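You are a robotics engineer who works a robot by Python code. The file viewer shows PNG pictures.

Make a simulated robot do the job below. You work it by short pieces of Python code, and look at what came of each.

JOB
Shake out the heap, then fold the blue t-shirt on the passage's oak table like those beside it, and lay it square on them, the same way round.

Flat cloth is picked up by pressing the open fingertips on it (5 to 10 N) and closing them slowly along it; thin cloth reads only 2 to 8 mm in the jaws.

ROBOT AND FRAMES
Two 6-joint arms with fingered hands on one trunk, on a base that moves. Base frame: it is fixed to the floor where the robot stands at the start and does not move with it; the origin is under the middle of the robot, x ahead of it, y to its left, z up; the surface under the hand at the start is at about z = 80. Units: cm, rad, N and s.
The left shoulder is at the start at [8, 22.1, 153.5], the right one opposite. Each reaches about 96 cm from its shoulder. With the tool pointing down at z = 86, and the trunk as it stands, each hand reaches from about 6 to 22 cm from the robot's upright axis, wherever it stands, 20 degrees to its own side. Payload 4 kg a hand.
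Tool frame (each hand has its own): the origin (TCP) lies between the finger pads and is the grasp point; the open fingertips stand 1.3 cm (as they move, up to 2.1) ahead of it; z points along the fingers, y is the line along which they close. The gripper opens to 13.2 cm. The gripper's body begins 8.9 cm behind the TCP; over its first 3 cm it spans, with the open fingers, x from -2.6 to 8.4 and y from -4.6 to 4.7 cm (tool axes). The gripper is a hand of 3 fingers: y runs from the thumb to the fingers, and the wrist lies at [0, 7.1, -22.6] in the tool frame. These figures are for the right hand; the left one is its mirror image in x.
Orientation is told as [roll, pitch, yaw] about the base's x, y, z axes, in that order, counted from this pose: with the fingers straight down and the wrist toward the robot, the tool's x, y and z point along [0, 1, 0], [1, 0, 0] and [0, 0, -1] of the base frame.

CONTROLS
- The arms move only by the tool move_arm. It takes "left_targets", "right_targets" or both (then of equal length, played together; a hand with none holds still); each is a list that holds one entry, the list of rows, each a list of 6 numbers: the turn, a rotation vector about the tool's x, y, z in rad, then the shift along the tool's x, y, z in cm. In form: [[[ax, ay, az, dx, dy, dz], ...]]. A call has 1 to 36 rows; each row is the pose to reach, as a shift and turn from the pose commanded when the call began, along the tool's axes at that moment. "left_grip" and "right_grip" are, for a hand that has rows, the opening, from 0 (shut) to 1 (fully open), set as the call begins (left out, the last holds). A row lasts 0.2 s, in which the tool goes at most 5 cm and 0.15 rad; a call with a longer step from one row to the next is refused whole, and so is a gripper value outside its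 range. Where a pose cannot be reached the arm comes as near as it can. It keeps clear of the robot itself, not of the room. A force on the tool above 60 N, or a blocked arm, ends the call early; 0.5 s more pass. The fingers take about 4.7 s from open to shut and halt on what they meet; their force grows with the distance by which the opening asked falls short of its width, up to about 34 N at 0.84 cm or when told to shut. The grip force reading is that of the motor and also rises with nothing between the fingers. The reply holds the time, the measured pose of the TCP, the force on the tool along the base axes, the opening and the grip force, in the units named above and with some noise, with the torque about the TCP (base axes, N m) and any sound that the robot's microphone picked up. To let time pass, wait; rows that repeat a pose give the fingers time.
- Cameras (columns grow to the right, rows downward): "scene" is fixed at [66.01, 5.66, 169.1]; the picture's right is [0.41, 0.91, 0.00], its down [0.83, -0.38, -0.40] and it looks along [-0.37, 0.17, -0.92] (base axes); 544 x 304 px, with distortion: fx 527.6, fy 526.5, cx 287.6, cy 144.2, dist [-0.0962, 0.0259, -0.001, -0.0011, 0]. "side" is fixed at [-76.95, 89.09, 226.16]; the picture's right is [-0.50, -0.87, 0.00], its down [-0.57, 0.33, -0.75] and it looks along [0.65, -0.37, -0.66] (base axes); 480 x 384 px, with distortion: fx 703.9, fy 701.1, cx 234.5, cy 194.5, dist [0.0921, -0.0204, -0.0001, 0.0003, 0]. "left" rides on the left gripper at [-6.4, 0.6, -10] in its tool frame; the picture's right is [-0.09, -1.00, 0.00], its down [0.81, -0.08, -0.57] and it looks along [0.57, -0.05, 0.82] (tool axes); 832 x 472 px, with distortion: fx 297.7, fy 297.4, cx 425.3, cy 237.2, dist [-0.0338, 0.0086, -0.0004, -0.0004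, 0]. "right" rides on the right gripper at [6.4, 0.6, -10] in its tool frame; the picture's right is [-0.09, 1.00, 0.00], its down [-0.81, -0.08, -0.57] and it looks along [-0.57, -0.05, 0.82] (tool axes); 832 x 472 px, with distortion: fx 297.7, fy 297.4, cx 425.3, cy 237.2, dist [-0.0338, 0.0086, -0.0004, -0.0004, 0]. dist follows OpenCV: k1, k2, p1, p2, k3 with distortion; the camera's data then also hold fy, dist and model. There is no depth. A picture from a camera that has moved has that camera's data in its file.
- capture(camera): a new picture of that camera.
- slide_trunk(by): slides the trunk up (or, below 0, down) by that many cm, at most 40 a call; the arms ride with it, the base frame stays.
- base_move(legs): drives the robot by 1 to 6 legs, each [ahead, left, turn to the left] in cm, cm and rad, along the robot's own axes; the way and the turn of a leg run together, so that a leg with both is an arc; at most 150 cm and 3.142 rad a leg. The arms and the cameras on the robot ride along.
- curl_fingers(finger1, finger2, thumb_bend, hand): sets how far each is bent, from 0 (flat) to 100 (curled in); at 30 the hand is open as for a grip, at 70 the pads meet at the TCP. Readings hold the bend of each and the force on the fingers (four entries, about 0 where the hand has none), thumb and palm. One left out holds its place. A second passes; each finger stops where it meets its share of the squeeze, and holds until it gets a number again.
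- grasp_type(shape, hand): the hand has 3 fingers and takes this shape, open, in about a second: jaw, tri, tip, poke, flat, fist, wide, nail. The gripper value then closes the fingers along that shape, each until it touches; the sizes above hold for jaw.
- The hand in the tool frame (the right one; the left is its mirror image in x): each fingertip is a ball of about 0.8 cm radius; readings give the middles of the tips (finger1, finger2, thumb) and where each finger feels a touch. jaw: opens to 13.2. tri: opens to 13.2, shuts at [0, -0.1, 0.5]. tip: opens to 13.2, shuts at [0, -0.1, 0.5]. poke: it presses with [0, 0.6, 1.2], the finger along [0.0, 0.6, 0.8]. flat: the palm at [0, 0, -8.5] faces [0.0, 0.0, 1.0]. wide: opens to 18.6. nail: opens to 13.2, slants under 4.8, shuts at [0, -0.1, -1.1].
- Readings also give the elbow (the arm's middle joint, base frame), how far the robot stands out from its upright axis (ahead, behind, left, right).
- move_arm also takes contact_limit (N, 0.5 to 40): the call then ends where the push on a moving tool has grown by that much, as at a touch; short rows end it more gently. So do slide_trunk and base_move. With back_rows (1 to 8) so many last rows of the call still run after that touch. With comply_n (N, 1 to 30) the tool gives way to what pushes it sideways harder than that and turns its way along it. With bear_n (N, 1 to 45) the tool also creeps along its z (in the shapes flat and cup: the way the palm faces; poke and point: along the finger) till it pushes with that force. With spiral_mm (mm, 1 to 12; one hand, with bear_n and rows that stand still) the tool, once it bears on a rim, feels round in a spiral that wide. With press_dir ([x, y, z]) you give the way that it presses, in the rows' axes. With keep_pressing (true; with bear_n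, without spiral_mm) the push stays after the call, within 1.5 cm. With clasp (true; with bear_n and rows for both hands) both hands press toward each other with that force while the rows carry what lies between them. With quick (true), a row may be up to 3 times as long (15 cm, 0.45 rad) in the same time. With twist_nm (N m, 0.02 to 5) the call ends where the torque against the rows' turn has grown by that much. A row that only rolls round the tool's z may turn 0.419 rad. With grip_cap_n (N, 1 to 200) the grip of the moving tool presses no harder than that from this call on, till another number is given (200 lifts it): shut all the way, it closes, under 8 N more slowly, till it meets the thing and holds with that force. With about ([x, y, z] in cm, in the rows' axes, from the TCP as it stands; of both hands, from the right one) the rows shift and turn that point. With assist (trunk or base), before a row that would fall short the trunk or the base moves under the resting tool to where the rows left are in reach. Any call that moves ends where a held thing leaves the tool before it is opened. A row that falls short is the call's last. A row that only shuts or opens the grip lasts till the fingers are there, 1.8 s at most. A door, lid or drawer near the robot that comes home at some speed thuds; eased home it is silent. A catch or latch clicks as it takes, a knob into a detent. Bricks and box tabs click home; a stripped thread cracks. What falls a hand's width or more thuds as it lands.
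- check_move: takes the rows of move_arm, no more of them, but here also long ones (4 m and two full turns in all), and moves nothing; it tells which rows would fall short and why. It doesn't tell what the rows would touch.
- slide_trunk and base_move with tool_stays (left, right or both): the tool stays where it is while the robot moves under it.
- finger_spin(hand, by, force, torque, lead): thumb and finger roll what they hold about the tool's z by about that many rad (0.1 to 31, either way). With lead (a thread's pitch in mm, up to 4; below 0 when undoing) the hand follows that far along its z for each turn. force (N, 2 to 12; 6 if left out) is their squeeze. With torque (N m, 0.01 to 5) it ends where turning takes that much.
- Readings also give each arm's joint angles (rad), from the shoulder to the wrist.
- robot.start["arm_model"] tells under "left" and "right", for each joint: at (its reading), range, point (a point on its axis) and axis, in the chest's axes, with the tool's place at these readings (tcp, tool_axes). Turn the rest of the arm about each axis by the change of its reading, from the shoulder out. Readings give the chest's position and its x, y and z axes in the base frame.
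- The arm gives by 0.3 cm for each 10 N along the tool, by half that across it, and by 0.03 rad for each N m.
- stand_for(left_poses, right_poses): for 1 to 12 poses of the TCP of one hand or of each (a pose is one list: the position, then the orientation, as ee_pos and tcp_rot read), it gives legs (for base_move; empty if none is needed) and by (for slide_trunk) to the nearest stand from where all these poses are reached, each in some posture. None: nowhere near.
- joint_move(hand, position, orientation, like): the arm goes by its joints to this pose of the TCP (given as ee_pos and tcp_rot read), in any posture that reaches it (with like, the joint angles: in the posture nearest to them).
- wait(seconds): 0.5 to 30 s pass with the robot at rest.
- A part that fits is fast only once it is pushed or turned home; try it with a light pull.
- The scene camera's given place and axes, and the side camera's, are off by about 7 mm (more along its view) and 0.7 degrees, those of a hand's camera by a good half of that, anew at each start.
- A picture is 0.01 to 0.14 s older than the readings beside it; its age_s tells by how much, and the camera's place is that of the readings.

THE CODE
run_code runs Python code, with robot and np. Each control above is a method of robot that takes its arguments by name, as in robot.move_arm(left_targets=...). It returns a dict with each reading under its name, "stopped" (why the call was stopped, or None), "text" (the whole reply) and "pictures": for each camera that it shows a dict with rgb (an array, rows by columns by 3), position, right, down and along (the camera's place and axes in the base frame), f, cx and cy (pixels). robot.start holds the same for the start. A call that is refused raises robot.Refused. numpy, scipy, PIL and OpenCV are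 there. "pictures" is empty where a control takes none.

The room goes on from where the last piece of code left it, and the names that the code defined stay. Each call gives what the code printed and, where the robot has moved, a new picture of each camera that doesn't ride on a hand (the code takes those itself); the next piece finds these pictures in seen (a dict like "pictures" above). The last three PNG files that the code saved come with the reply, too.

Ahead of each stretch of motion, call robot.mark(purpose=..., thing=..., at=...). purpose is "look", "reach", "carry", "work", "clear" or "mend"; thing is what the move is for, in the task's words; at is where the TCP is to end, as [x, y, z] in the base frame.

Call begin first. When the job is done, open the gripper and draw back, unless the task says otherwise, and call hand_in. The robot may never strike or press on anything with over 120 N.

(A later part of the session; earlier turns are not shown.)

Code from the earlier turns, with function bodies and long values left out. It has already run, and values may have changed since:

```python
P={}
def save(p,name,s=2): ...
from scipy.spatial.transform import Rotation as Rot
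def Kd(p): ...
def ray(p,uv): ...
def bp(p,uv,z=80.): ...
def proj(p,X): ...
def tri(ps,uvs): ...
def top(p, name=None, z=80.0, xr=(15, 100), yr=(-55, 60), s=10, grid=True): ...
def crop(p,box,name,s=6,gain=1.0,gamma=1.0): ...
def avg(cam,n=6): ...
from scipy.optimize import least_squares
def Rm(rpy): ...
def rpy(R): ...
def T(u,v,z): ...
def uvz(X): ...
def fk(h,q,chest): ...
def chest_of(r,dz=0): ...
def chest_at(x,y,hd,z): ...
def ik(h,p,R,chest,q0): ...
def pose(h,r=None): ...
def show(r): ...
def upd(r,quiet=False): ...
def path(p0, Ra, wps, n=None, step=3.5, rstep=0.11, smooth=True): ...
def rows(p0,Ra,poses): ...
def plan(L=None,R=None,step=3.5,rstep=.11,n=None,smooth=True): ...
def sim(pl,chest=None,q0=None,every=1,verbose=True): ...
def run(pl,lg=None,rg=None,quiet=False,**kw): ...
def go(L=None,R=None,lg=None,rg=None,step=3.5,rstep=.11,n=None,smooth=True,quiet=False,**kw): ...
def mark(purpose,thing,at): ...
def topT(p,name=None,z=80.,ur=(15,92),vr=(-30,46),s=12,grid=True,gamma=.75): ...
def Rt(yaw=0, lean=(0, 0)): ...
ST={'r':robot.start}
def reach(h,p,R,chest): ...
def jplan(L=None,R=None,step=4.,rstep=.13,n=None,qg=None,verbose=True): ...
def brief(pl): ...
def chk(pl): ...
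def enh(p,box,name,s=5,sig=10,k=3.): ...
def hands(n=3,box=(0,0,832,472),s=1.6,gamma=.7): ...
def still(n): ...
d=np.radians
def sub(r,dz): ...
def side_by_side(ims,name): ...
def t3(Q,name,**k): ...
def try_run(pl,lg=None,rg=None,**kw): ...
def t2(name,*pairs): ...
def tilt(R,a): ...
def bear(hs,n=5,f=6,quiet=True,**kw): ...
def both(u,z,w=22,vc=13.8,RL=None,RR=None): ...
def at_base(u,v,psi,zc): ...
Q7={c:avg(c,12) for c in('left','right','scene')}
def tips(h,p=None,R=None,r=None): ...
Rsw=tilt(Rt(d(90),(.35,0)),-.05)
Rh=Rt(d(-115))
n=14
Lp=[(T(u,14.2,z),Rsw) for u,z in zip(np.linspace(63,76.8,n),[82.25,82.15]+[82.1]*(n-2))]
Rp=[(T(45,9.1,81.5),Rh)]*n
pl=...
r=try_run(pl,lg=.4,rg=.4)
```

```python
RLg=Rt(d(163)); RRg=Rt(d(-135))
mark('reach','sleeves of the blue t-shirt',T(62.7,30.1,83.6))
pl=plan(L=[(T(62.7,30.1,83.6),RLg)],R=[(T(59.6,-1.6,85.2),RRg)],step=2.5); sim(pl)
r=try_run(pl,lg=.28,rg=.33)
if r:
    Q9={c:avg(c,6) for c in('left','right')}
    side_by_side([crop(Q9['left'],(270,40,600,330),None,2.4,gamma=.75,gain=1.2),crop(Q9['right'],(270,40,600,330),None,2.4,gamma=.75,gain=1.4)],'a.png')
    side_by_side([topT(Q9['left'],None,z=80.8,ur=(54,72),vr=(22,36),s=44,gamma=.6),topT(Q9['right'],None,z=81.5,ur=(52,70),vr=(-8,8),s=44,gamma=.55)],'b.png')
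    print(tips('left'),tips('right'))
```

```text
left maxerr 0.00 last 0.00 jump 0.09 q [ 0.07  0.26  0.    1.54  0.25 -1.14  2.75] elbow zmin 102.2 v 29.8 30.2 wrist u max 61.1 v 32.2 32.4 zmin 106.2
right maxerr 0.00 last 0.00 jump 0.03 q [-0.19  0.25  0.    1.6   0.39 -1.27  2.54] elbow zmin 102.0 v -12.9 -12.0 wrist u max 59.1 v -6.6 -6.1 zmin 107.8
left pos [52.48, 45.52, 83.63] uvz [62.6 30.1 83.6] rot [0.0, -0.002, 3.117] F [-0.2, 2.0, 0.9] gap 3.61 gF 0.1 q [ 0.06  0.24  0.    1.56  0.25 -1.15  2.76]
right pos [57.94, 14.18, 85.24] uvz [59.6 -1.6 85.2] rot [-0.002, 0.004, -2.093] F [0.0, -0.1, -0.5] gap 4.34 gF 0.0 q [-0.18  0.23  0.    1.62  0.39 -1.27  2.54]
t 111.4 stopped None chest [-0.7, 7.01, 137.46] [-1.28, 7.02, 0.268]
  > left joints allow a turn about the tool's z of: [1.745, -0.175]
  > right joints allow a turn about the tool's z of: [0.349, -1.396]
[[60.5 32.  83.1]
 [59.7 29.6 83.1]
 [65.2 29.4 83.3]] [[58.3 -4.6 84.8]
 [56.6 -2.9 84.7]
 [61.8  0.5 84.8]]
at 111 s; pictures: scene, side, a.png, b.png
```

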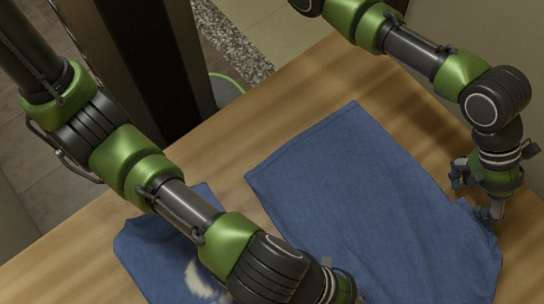

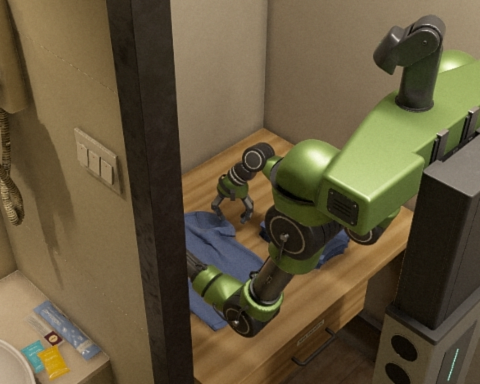

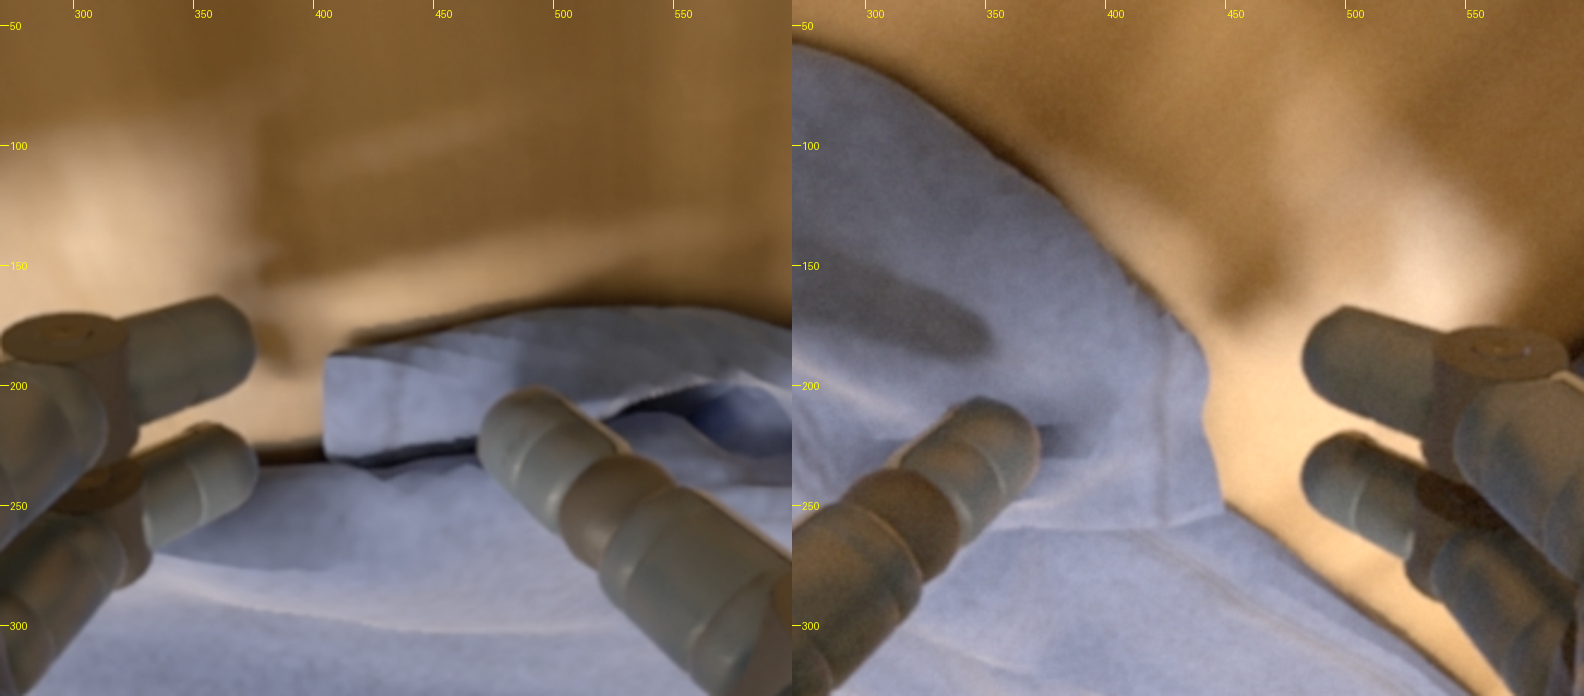

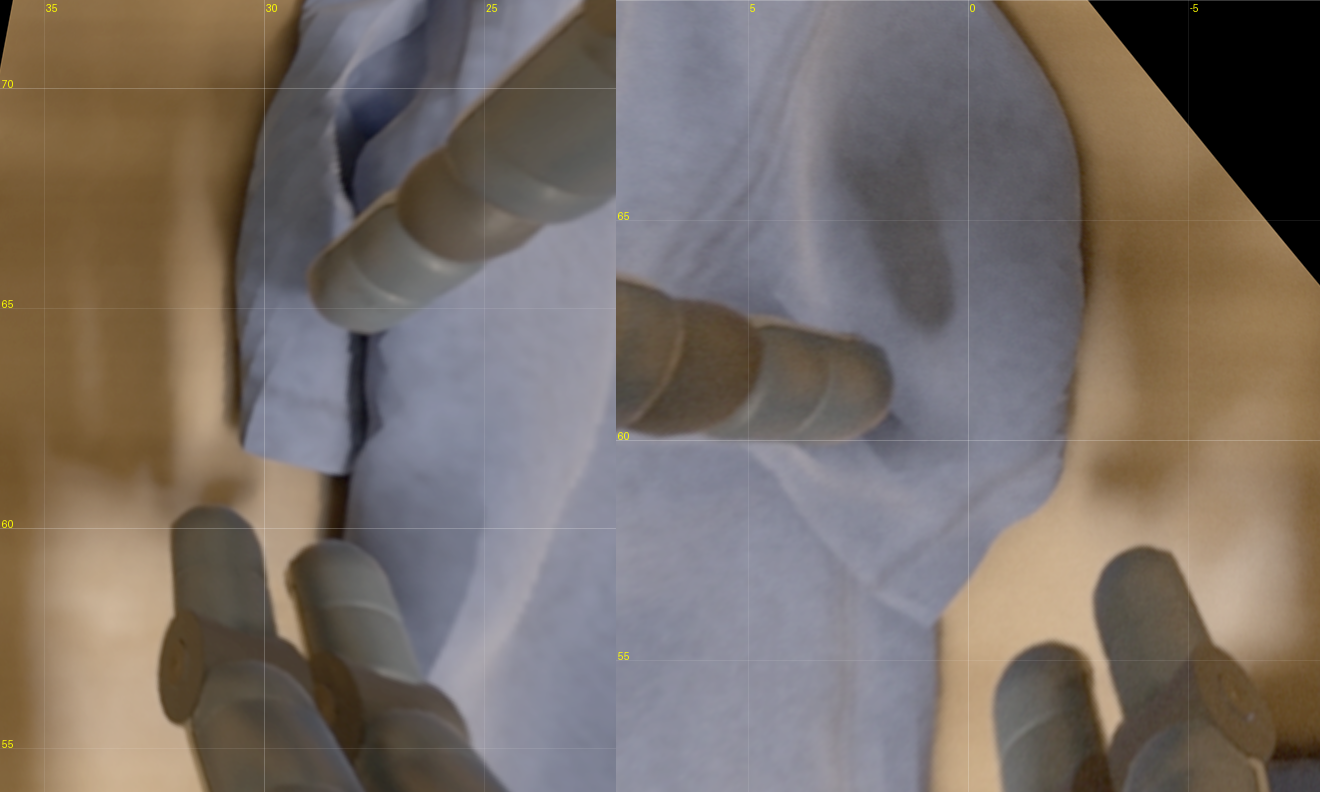

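```python
mark('reach','sleeves of the blue t-shirt',T(62.7,29.85,81.6))
r=go(L=[(T(62.7,29.85,81.85),RLg)],R=[(T(59.9,-1.8,82.0),RRg)],step=1.2,quiet=True)
r=bear(['left','right'],5,6); print(r['left_ee_pos'][2],r['left_force'],r['right_ee_pos'][2],r['right_force'])
r=bear(['left','right'],2,6,quiet=False,left_grip=0,right_grip=0)
print(r['left_fingertips'],r['right_fingertips'])
def close_view(g=1.3):
    Q={c:avg(c,4) for c in('left','right')}
    side_by_side([crop(Q['left'],(250,40,600,350),None,2.25,gamma=.75,gain=1.2),crop(Q['right'],(250,40,600,350),None,2.25,gamma=.75,gain=g)],'a.png'); return Q
Q=close_view()
```

```text
81.54 [-0.3, 1.5, 4.3] 81.75 [-1.0, -0.8, 7.4]
left pos [52.57, 45.38, 81.48] uvz [62.7 29.9 81.5] rot [-0.002, 0.002, 3.107] F [0.8, 1.8, 5.7] gap 0.0 gF 34.0 q [ 0.06  0.24  0.    1.5   0.26 -1.09  2.74]
right pos [58.29, 14.14, 81.64] uvz [60.  -1.7 81.6] rot [0.004, 0.004, -2.086] F [-0.4, 0.2, 6.1] gap 0.0 gF 34.0 q [-0.18  0.23  0.    1.52  0.41 -1.18  2.48]
t 117.6 stopped None chest [-0.84, 6.98, 137.46] [-1.28, 7.02, 0.268]
  > left joints allow a turn about the tool's z of: [1.92, -0.175]
  > right joints allow a turn about the tool's z of: [0.349, -1.571]
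[[-1.25, 0.19, 0.54], [1.19, 0.29, 0.52], [0.0, -0.72, 0.3]] [[1.21, 0.15, 0.35], [-1.26, 0.09, 0.43], [0.03, -0.91, 0.19]]
at 118 s; pictures: scene, side, a.png
```

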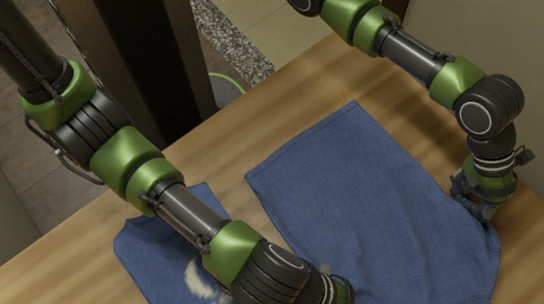

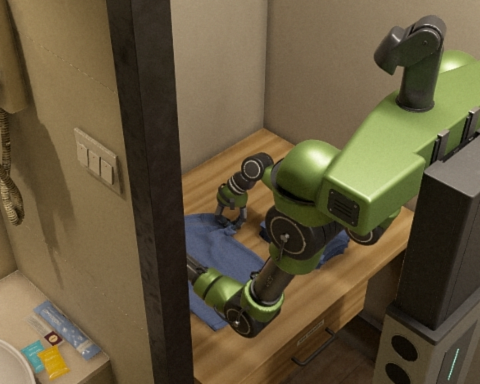

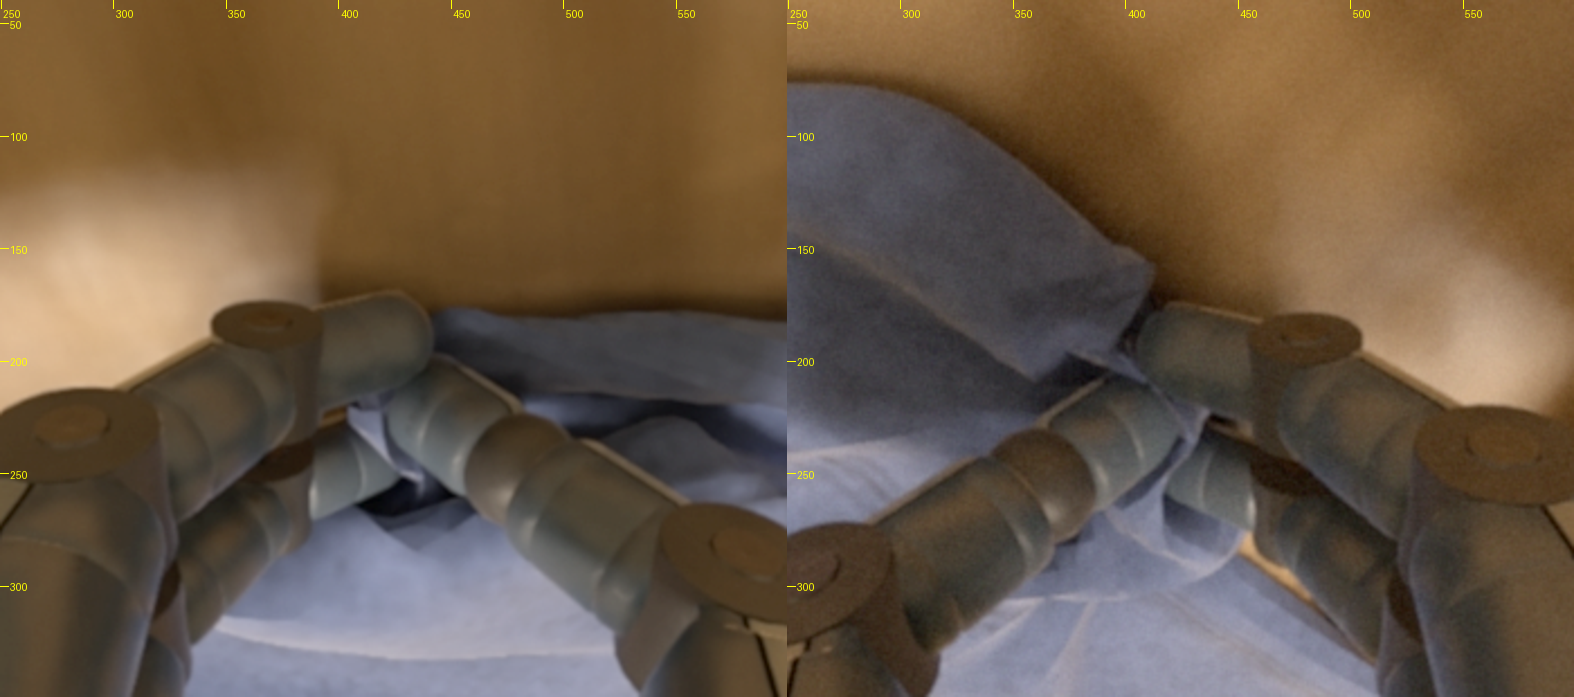

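```python
pl=plan(L=[(T(63.2,30.8,83.2),Rt(d(158),(0,.15))),(T(65.5,36,84.2),Rt(d(145),(0,.5)))],R=[(T(60,-2.6,83.4),RRg),(T(61.3,-6.2,84.6),Rt(d(-128)))],step=1.2,rstep=.08); sim(pl)
print(max(uvz(p+R@np.array(o))[1] for p,R in pl['left'] for o in([-8.4,.6,-10],[-2.8,6,-4],[0,7.1,-22.6])))
mark('work','sleeves of the blue t-shirt',T(65.5,36,84.2))
r=try_run(pl)
if r: Q=hands(3); topT(avg('scene',3),'c.png',z=80.5)
```

```text
left maxerr 0.00 last 0.00 jump 0.05 q [-0.    0.36  0.    1.38 -0.05 -1.19  2.4 ] elbow zmin 102.3 v 28.8 29.6 wrist u max 59.7 v 28.7 31.2 zmin 104.9
right maxerr 0.00 last 0.00 jump 0.04 q [-0.07  0.29  0.    1.52  0.51 -1.33  2.31] elbow zmin 102.0 v -14.2 -13.0 wrist u max 56.9 v -11.8 -7.0 zmin 104.9
39.1
left pos [53.7, 51.93, 84.0] uvz [65.5 35.9 84. ] rot [-0.415, -0.285, 2.859] F [-0.1, 0.4, -0.2] gap 0.0 gF 33.5 q [-0.01  0.35  0.    1.4  -0.05 -1.2   2.4 ]
right pos [60.75, 10.14, 84.36] uvz [61.3 -6.2 84.4] rot [0.002, -0.005, -1.967] F [-0.8, 0.3, -0.4] gap 0.0 gF 33.8 q [-0.07  0.28  0.    1.54  0.51 -1.34  2.31]
t 120.1 stopped None chest [-0.66, 7.01, 137.45] [-1.28, 7.02, 0.268]
  > left joints allow a turn about the tool's z of: [1.92, -0.349]
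  > right joints allow a turn about the tool's z of: [0.524, -1.222]
at 120 s; pictures: scene, side, a.png, b.png, c.png
```

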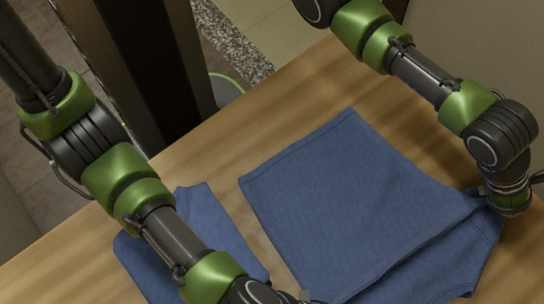

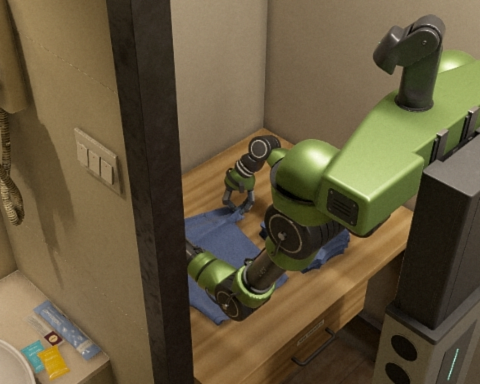

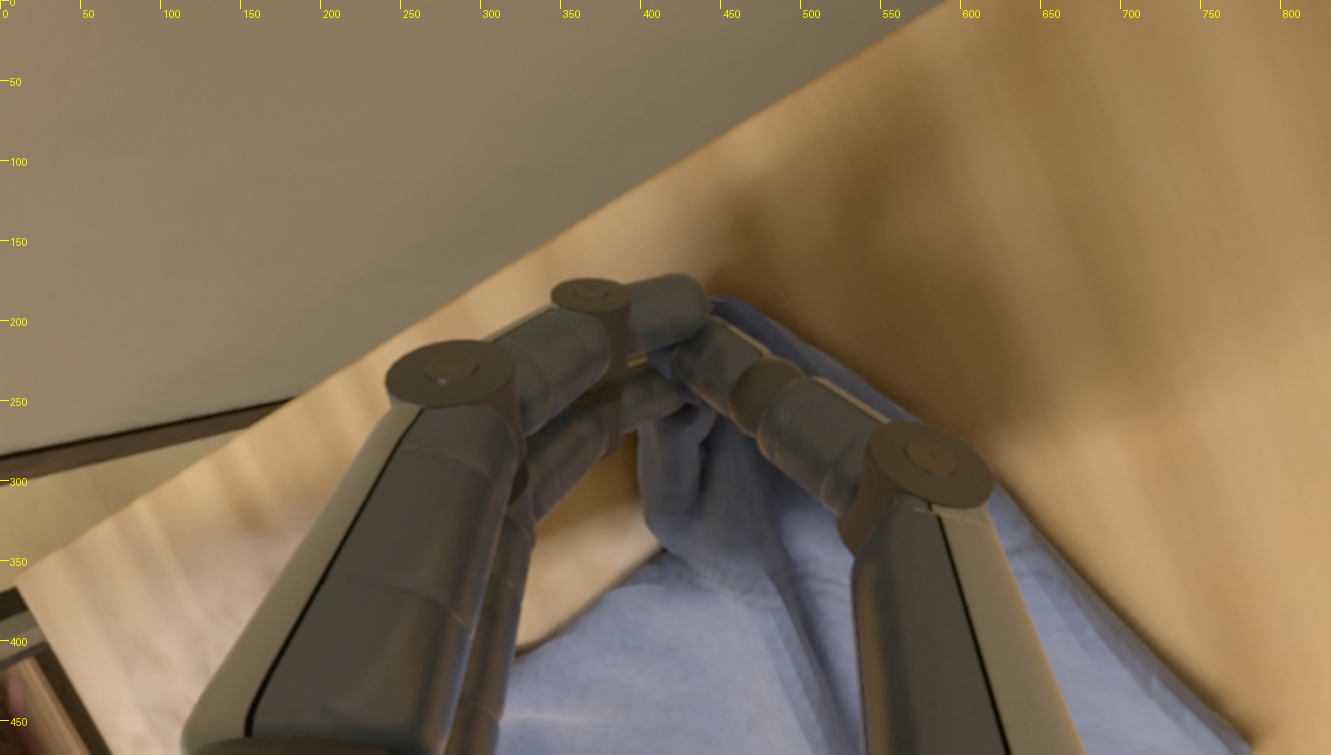

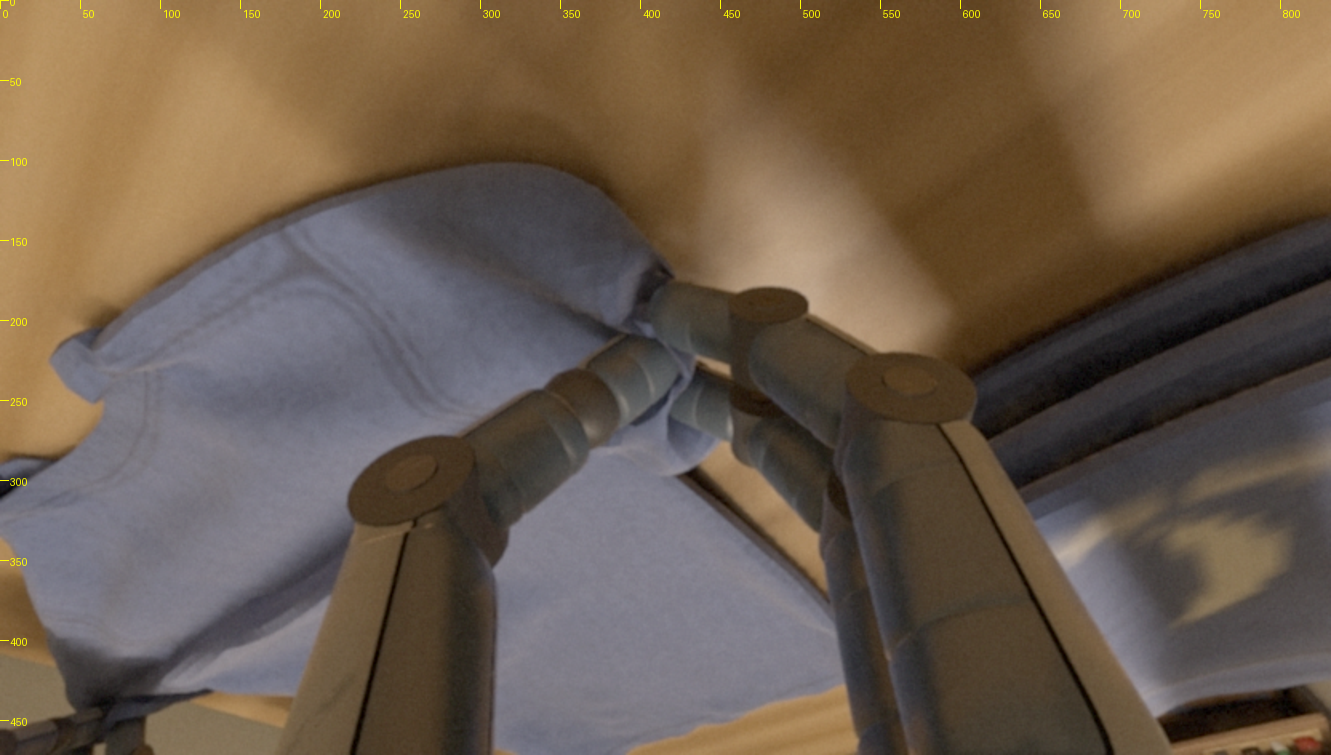

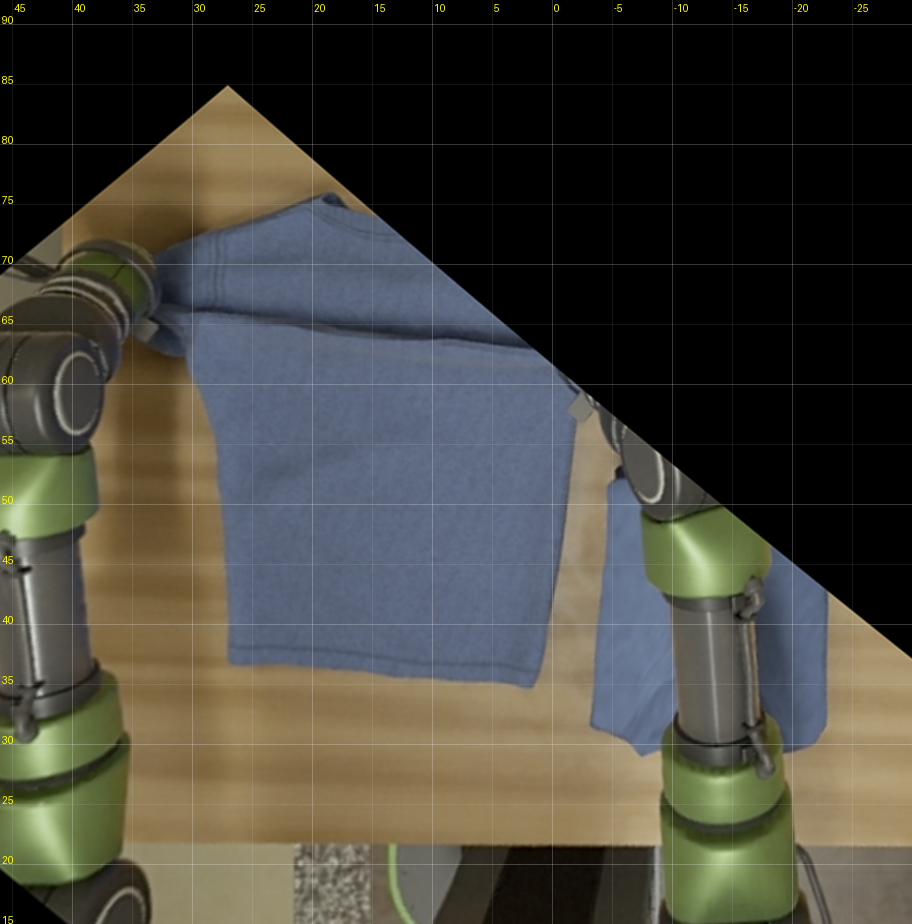

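```python
# refine the scene camera against points measured with the hand cameras
print(tri([Q7['left'],Q7['right']],[(86,253),(423,424)]), uvz(tri([Q7['left'],Q7['right']],[(86,253),(423,424)])[0]))
cor=[((463,197),T(61.9,30.4,81.0)),((350,20),T(19.5,41.8,80.15)),((205,182),T(32.4,-3,85.3)),((269,275),T(51.6,-4.6,86.0)),((244,176),T(33.4,3.0,80.9)),((355,100),T(34.4,28.9,80.9))]
S0=P['scene']
def adj(p,x):
    Rr_=Rot.from_rotvec(x[:3]).as_matrix(); q=dict(p)
    for k in('right','down','along'): q[k]=Rr_@p[k]
    q['position']=p['position']+x[3:]; return q
f=lambda x:np.r_[(proj(adj(S0,x),[c[1] for c in cor])-np.array([c[0] for c in cor])).ravel()/2,x[:3]/.012,x[3:]/.7]
s=least_squares(f,np.zeros(6)); print(s.x.round(3),(s.fun[:12]*2).round(1)); XS=s.x
def scene(n=3): return adj(avg('scene',n),XS)
Sx=scene()
print('neckL',uvz(bp(Sx,[(471,297)],81.5)),'neckR',uvz(bp(Q['right'],[(32,222)],81.5)),uvz(bp(Q['right'],[(0,290)],81.5)))
print('hem',uvz(bp(Sx,[(238,179),(350,107)],80.8)))
print('shoulder R',uvz(bp(Q['right'],[(180,143)],81.5)))
```

```text
(array([ 9.71, 45.67, 80.54]), [0.35, 0.35]) [21.4 41.5 80.5]
[ 0.002  0.014  0.009 -0.049  0.108  0.105] [-0.3  2.1 -0.1 -1.5  2.8  0.3  1.8  0.8 -2.3 -1.  -2.3 -1.2]
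neckL [[74.6 18.9 81.5]] neckR [[74.2  9.8 81.5]] [[74.6 17.4 81.5]]
hem [[33.6  2.  80.8]
 [35.4 27.3 80.8]]
shoulder R [[70.4 -0.1 81.5]]
at 120 s; pictures: none, as the robot has not moved
```

```python
pl=plan(L=[(T(65.3,32,89),Rt(d(135),(.05,.3))),(T(65,24.5,91.5),Rt(d(115),(.15,.05))),(T(64.6,17.5,88.5),Rt(d(100),(.2,0))),(T(64.3,13.3,83.5),Rt(d(90),(.2,0)))],step=2,rstep=.09)
N=len(pl['left']); p0,Ra=pose('right')
pl['right']=[(p0+(T(61.2,-4.8,82.5)-p0)*min(1,(i+1)/3),Ra) for i in range(N)]
sim(pl)
mark('work','left side of the blue t-shirt',T(64.3,13.3,83.5))
r=try_run(pl)
if r: Q=hands(3); Sx=scene(); topT(Sx,'c.png',z=80.8)
```

```text
left maxerr 0.00 last 0.00 jump 0.08 q [-0.17  0.38  0.    1.34  0.66 -1.43  1.67] elbow zmin 103.7 v 26.0 29.4 wrist u max 59.8 v 20.4 30.2 zmin 105.6
right maxerr 0.00 last 0.00 jump 0.04 q [-0.1   0.28  0.    1.47  0.5  -1.27  2.31] elbow zmin 102.5 v -14.1 -13.8 wrist u max 56.9 v -11.2 -10.3 zmin 105.1
left pos [58.45, 29.85, 83.44] uvz [64.3 13.4 83.4] rot [-0.204, 0.002, 1.838] F [-0.3, 1.1, 1.5] gap 0.0 gF 33.9 q [-0.17  0.36  0.    1.37  0.66 -1.44  1.67]
right pos [60.28, 11.48, 82.44] uvz [61.2 -4.8 82.4] rot [0.0, -0.007, -1.965] F [-0.3, -1.0, 0.3] gap 0.0 gF 34.0 q [-0.1   0.27  0.    1.49  0.5  -1.28  2.31]
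t 124.2 stopped None chest [-0.64, 6.97, 137.45] [-1.28, 7.02, 0.268]
  > left joints allow a turn about the tool's z of: [1.222, -1.047]
  > right joints allow a turn about the tool's z of: [0.524, -1.396]
at 124 s; pictures: scene, side, a.png, b.png, c.png
```

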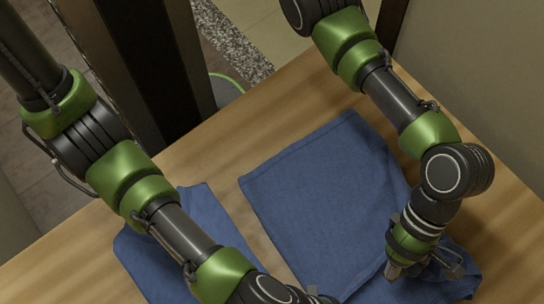

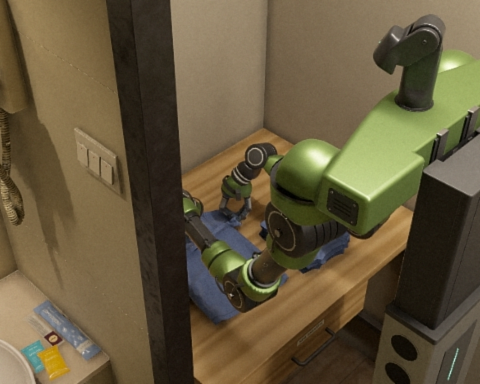

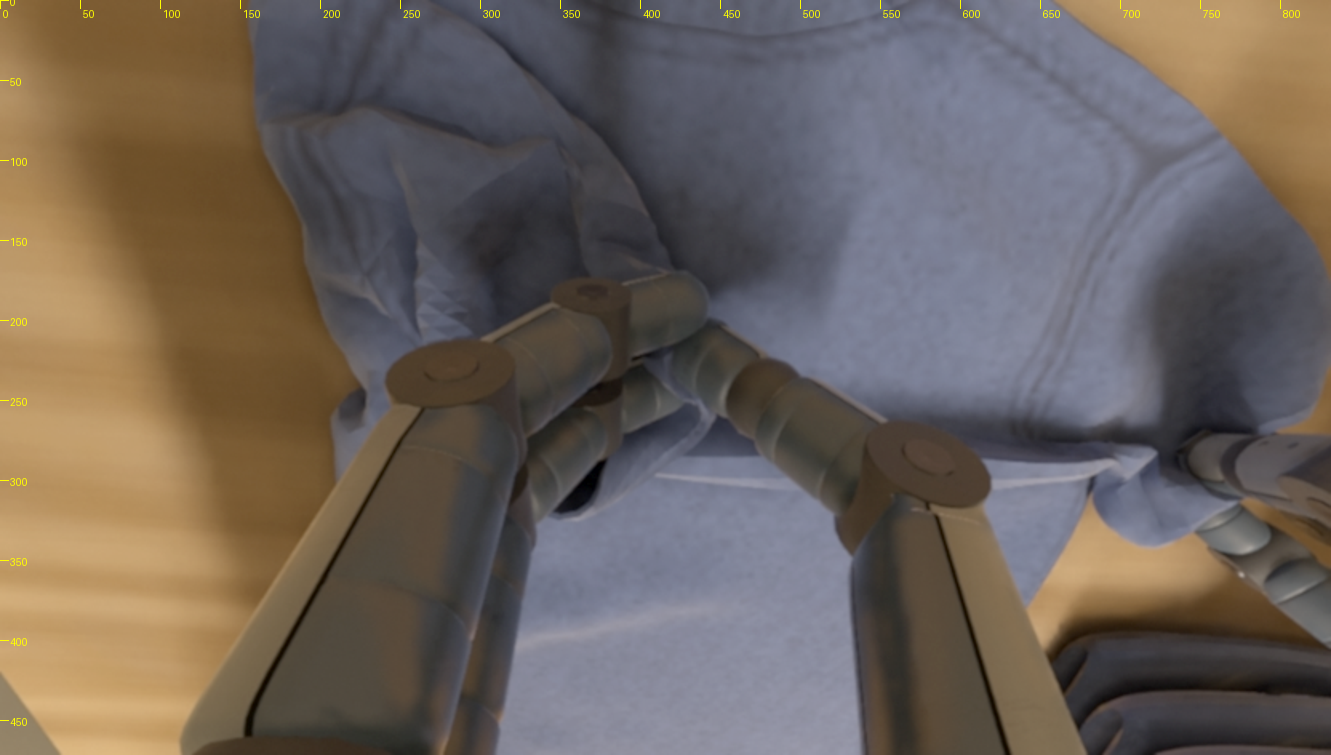

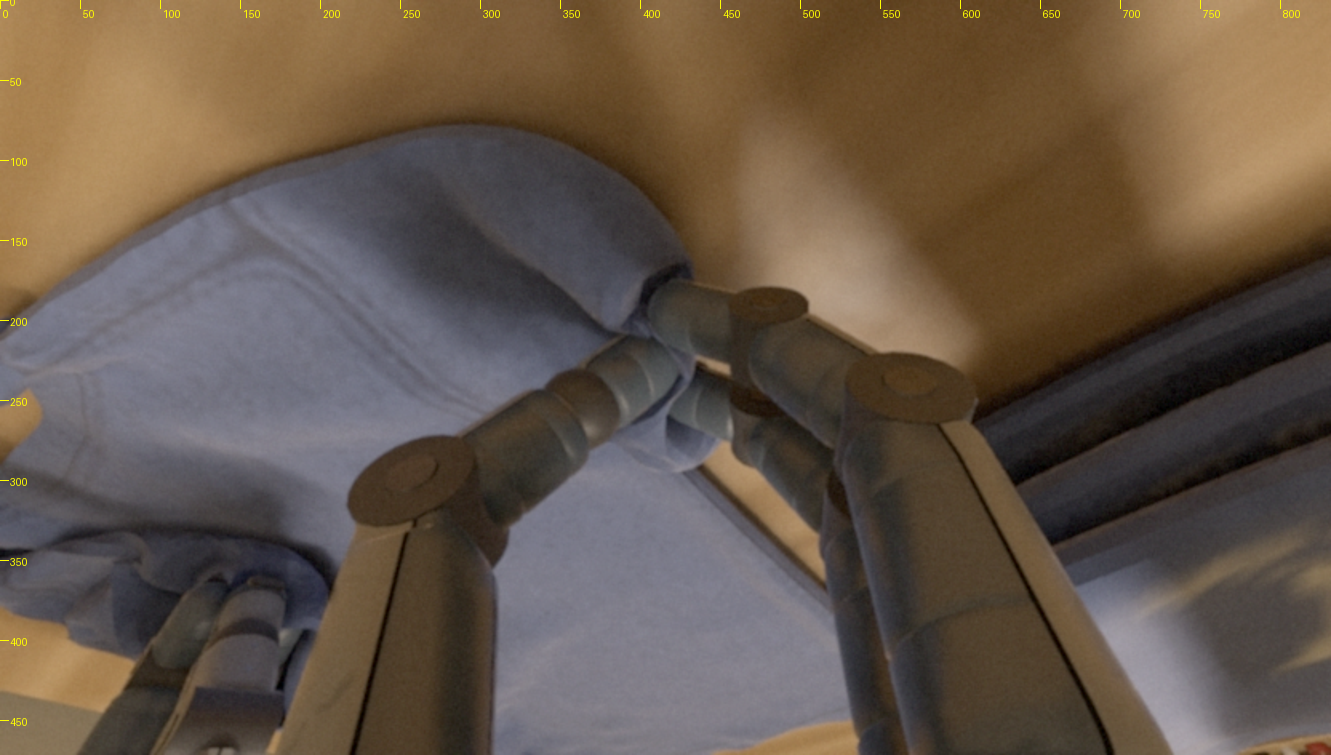

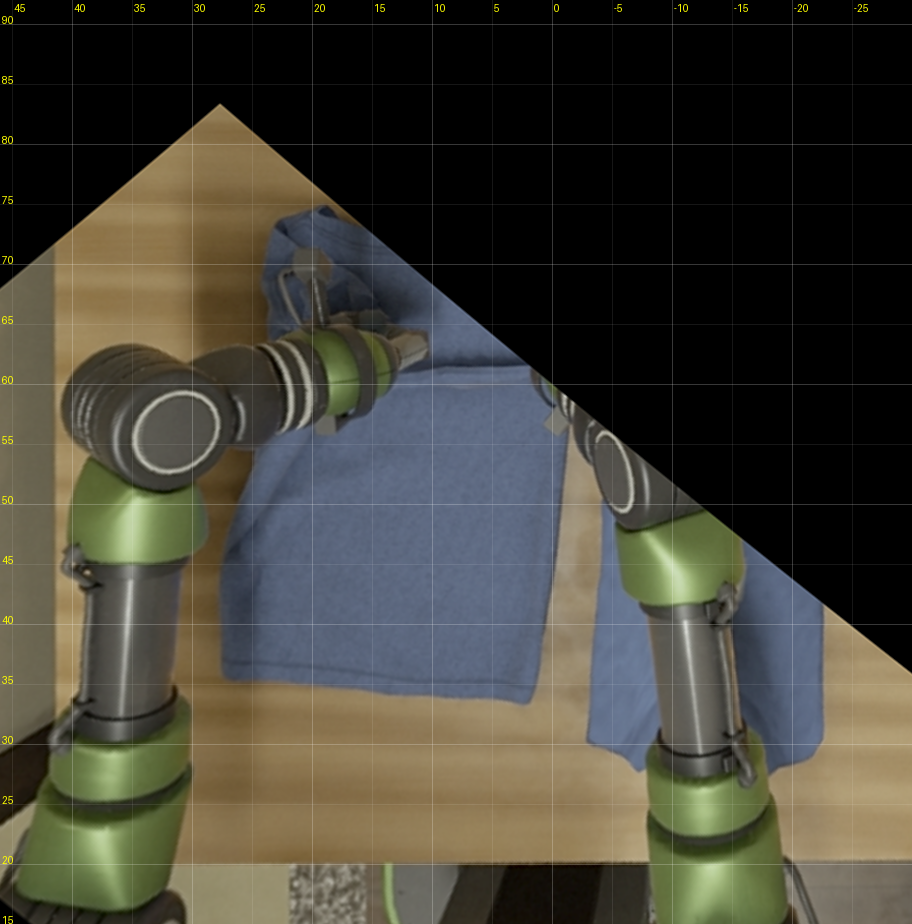

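```python
Rl=Rt(d(92),(.2,-.3))
mark('work','left side of the blue t-shirt',T(64.3,12.8,83))
r=go(L=[(T(64.3,12.8,83.0),Rl)],step=1,rstep=.1,quiet=True)
mark('clear','blue t-shirt',T(60,26,95))
r=upd(robot.move_arm(left_targets=still(1),left_grip=.2),True)
pl=plan(L=[(T(64.3,13.3,87),Rl),(T(64,20,93),Rt(d(105),(.15,-.1))),(T(64,27,95),Rt(d(125),(.1,0)))],step=3); sim(pl)
r=try_run(pl,lg=.6)
if r: Q=hands(3); Sx=scene(); topT(Sx,'c.png',z=81.3)
```

```text
left maxerr 0.00 last 0.00 jump 0.11 q [ 0.08  0.38  0.    1.69  0.59 -1.57  2.23] elbow zmin 103.8 v 28.1 30.3 wrist u max 59.9 v 26.4 32.8 zmin 104.6
left pos [54.57, 42.92, 95.08] uvz [64.  27.  95.1] rot [-0.084, 0.054, 2.451] F [-1.1, 0.1, 1.2] gap 7.87 gF 0.0 q [ 0.08  0.37  0.    1.72  0.59 -1.57  2.24]
right pos [60.26, 11.51, 82.45] uvz [61.2 -4.8 82.4] rot [0.0, -0.007, -1.965] F [-0.8, -1.0, 0.6] gap 0.0 gF 34.1 q [-0.1   0.27  0.    1.49  0.5  -1.28  2.31]
t 129.2 stopped None chest [-0.68, 7.02, 137.45] [-1.28, 7.02, 0.268]
  > left joints allow a turn about the tool's z of: [0.698, -0.698]
at 129 s; pictures: scene, side, a.png, b.png, c.png
```

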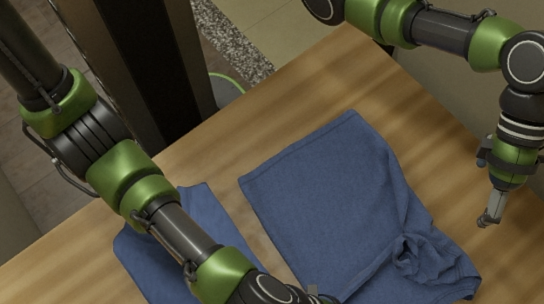

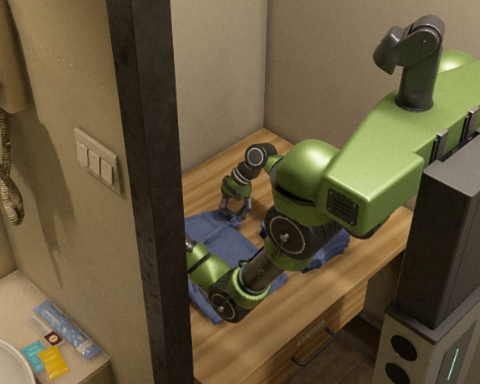

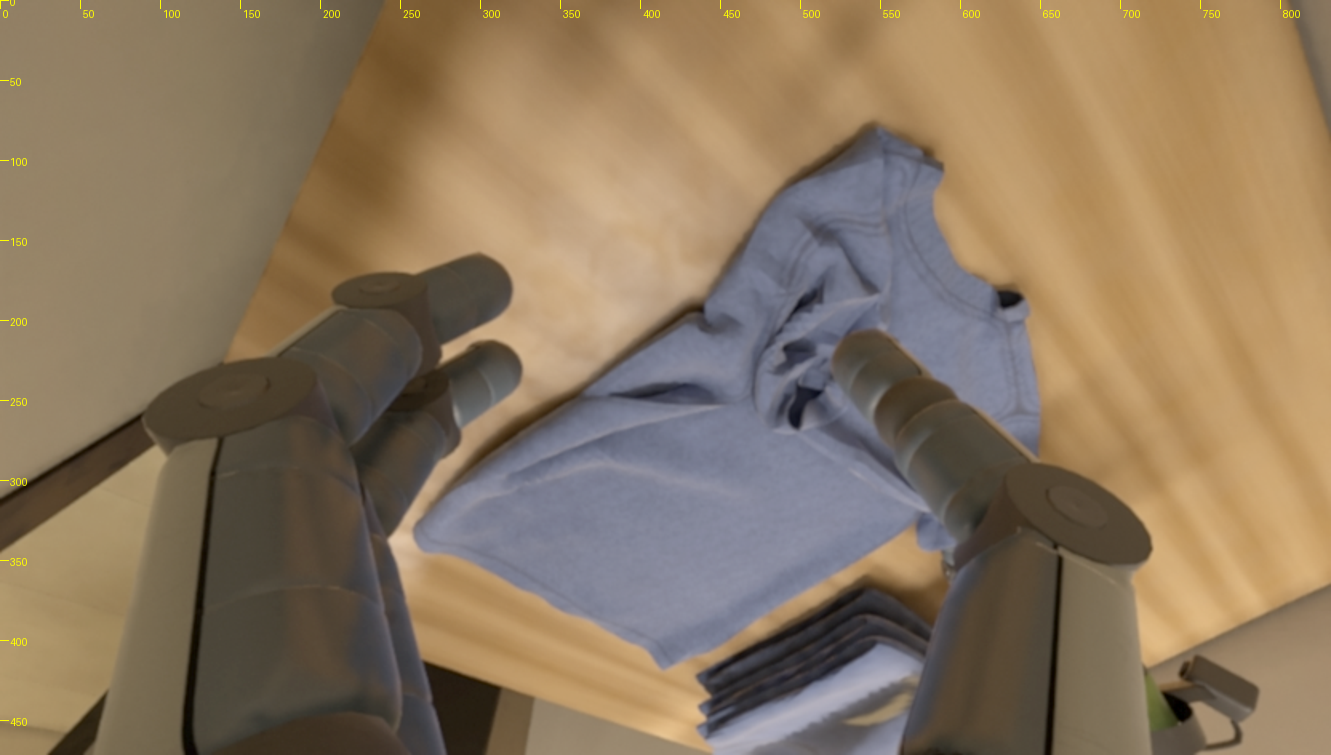

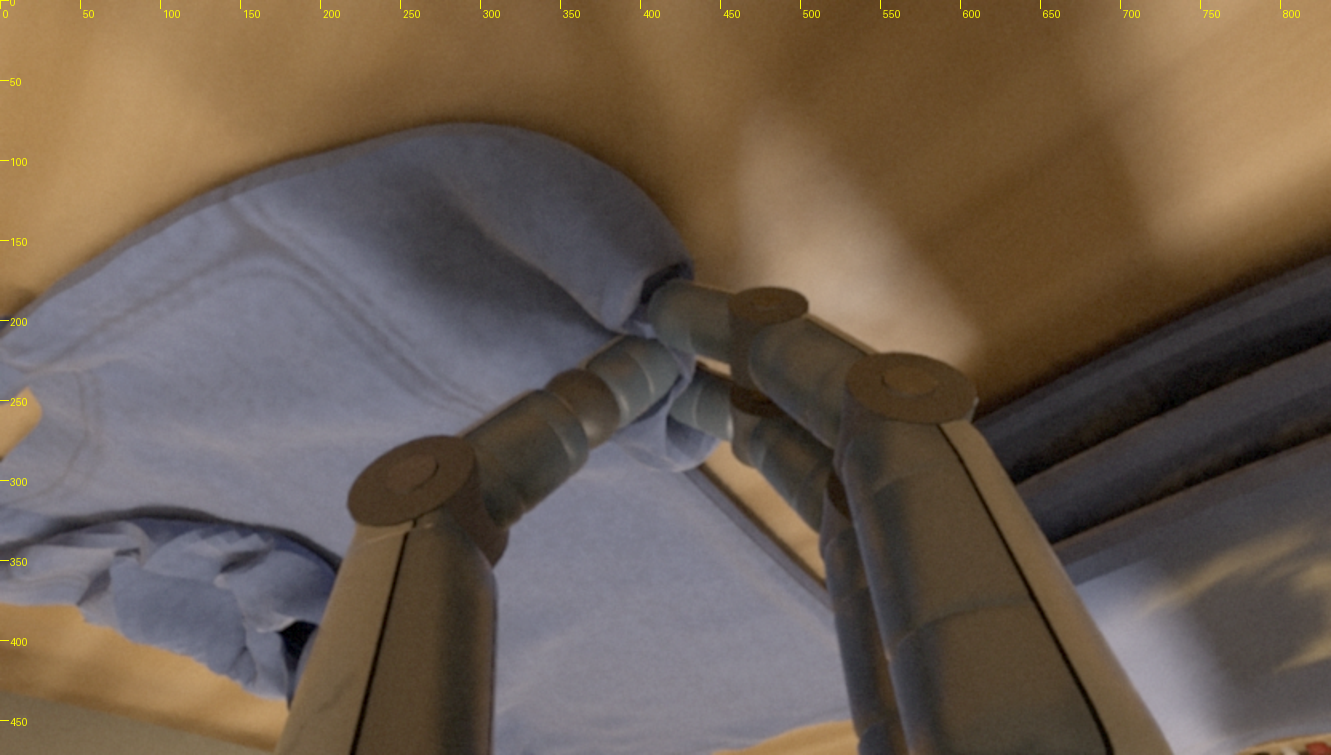

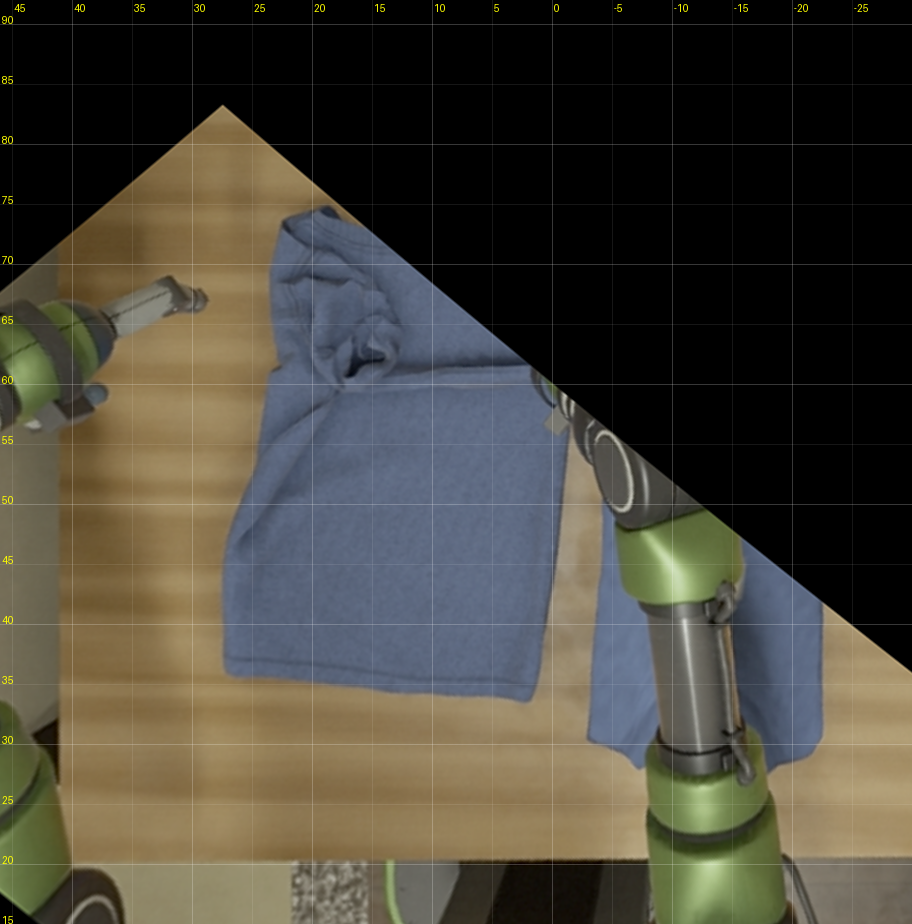

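```python
Q10={c:avg(c,12) for c in('left','right','side')}; Q10['scene']=scene(12)
side_by_side([crop(Q10['left'],(420,65,620,290),None,4.3,gamma=.8,gain=1.25),crop(Q10['scene'],(375,195,490,304),None,6.5,gamma=.7,gain=1.35)],'a.png')
crop(Q10['right'],(0,290,240,460),'b.png',5,gamma=.7,gain=1.3)
t3(Q10,'opening',left=(497,265),scene=(402,240))
t3(Q10,'opening',left=(497,265),scene=(402,240),right=(182,410))
t3(Q10,'fold top corner',left=(548,77),scene=(481,279))
topT(Q10['left'],'c.png',z=81.5,ur=(30,80),vr=(-8,32),s=22,gamma=.7)
```

```text
opening [60.8 15.5 84.9] [0.32, 0.32]
opening [61.2 15.5 84.1] [0.52, 0.85, 1.1]
fold top corner [73.9 22.4 81.3] [0.22, 0.22]
at 129 s; pictures: a.png, b.png, c.png
```

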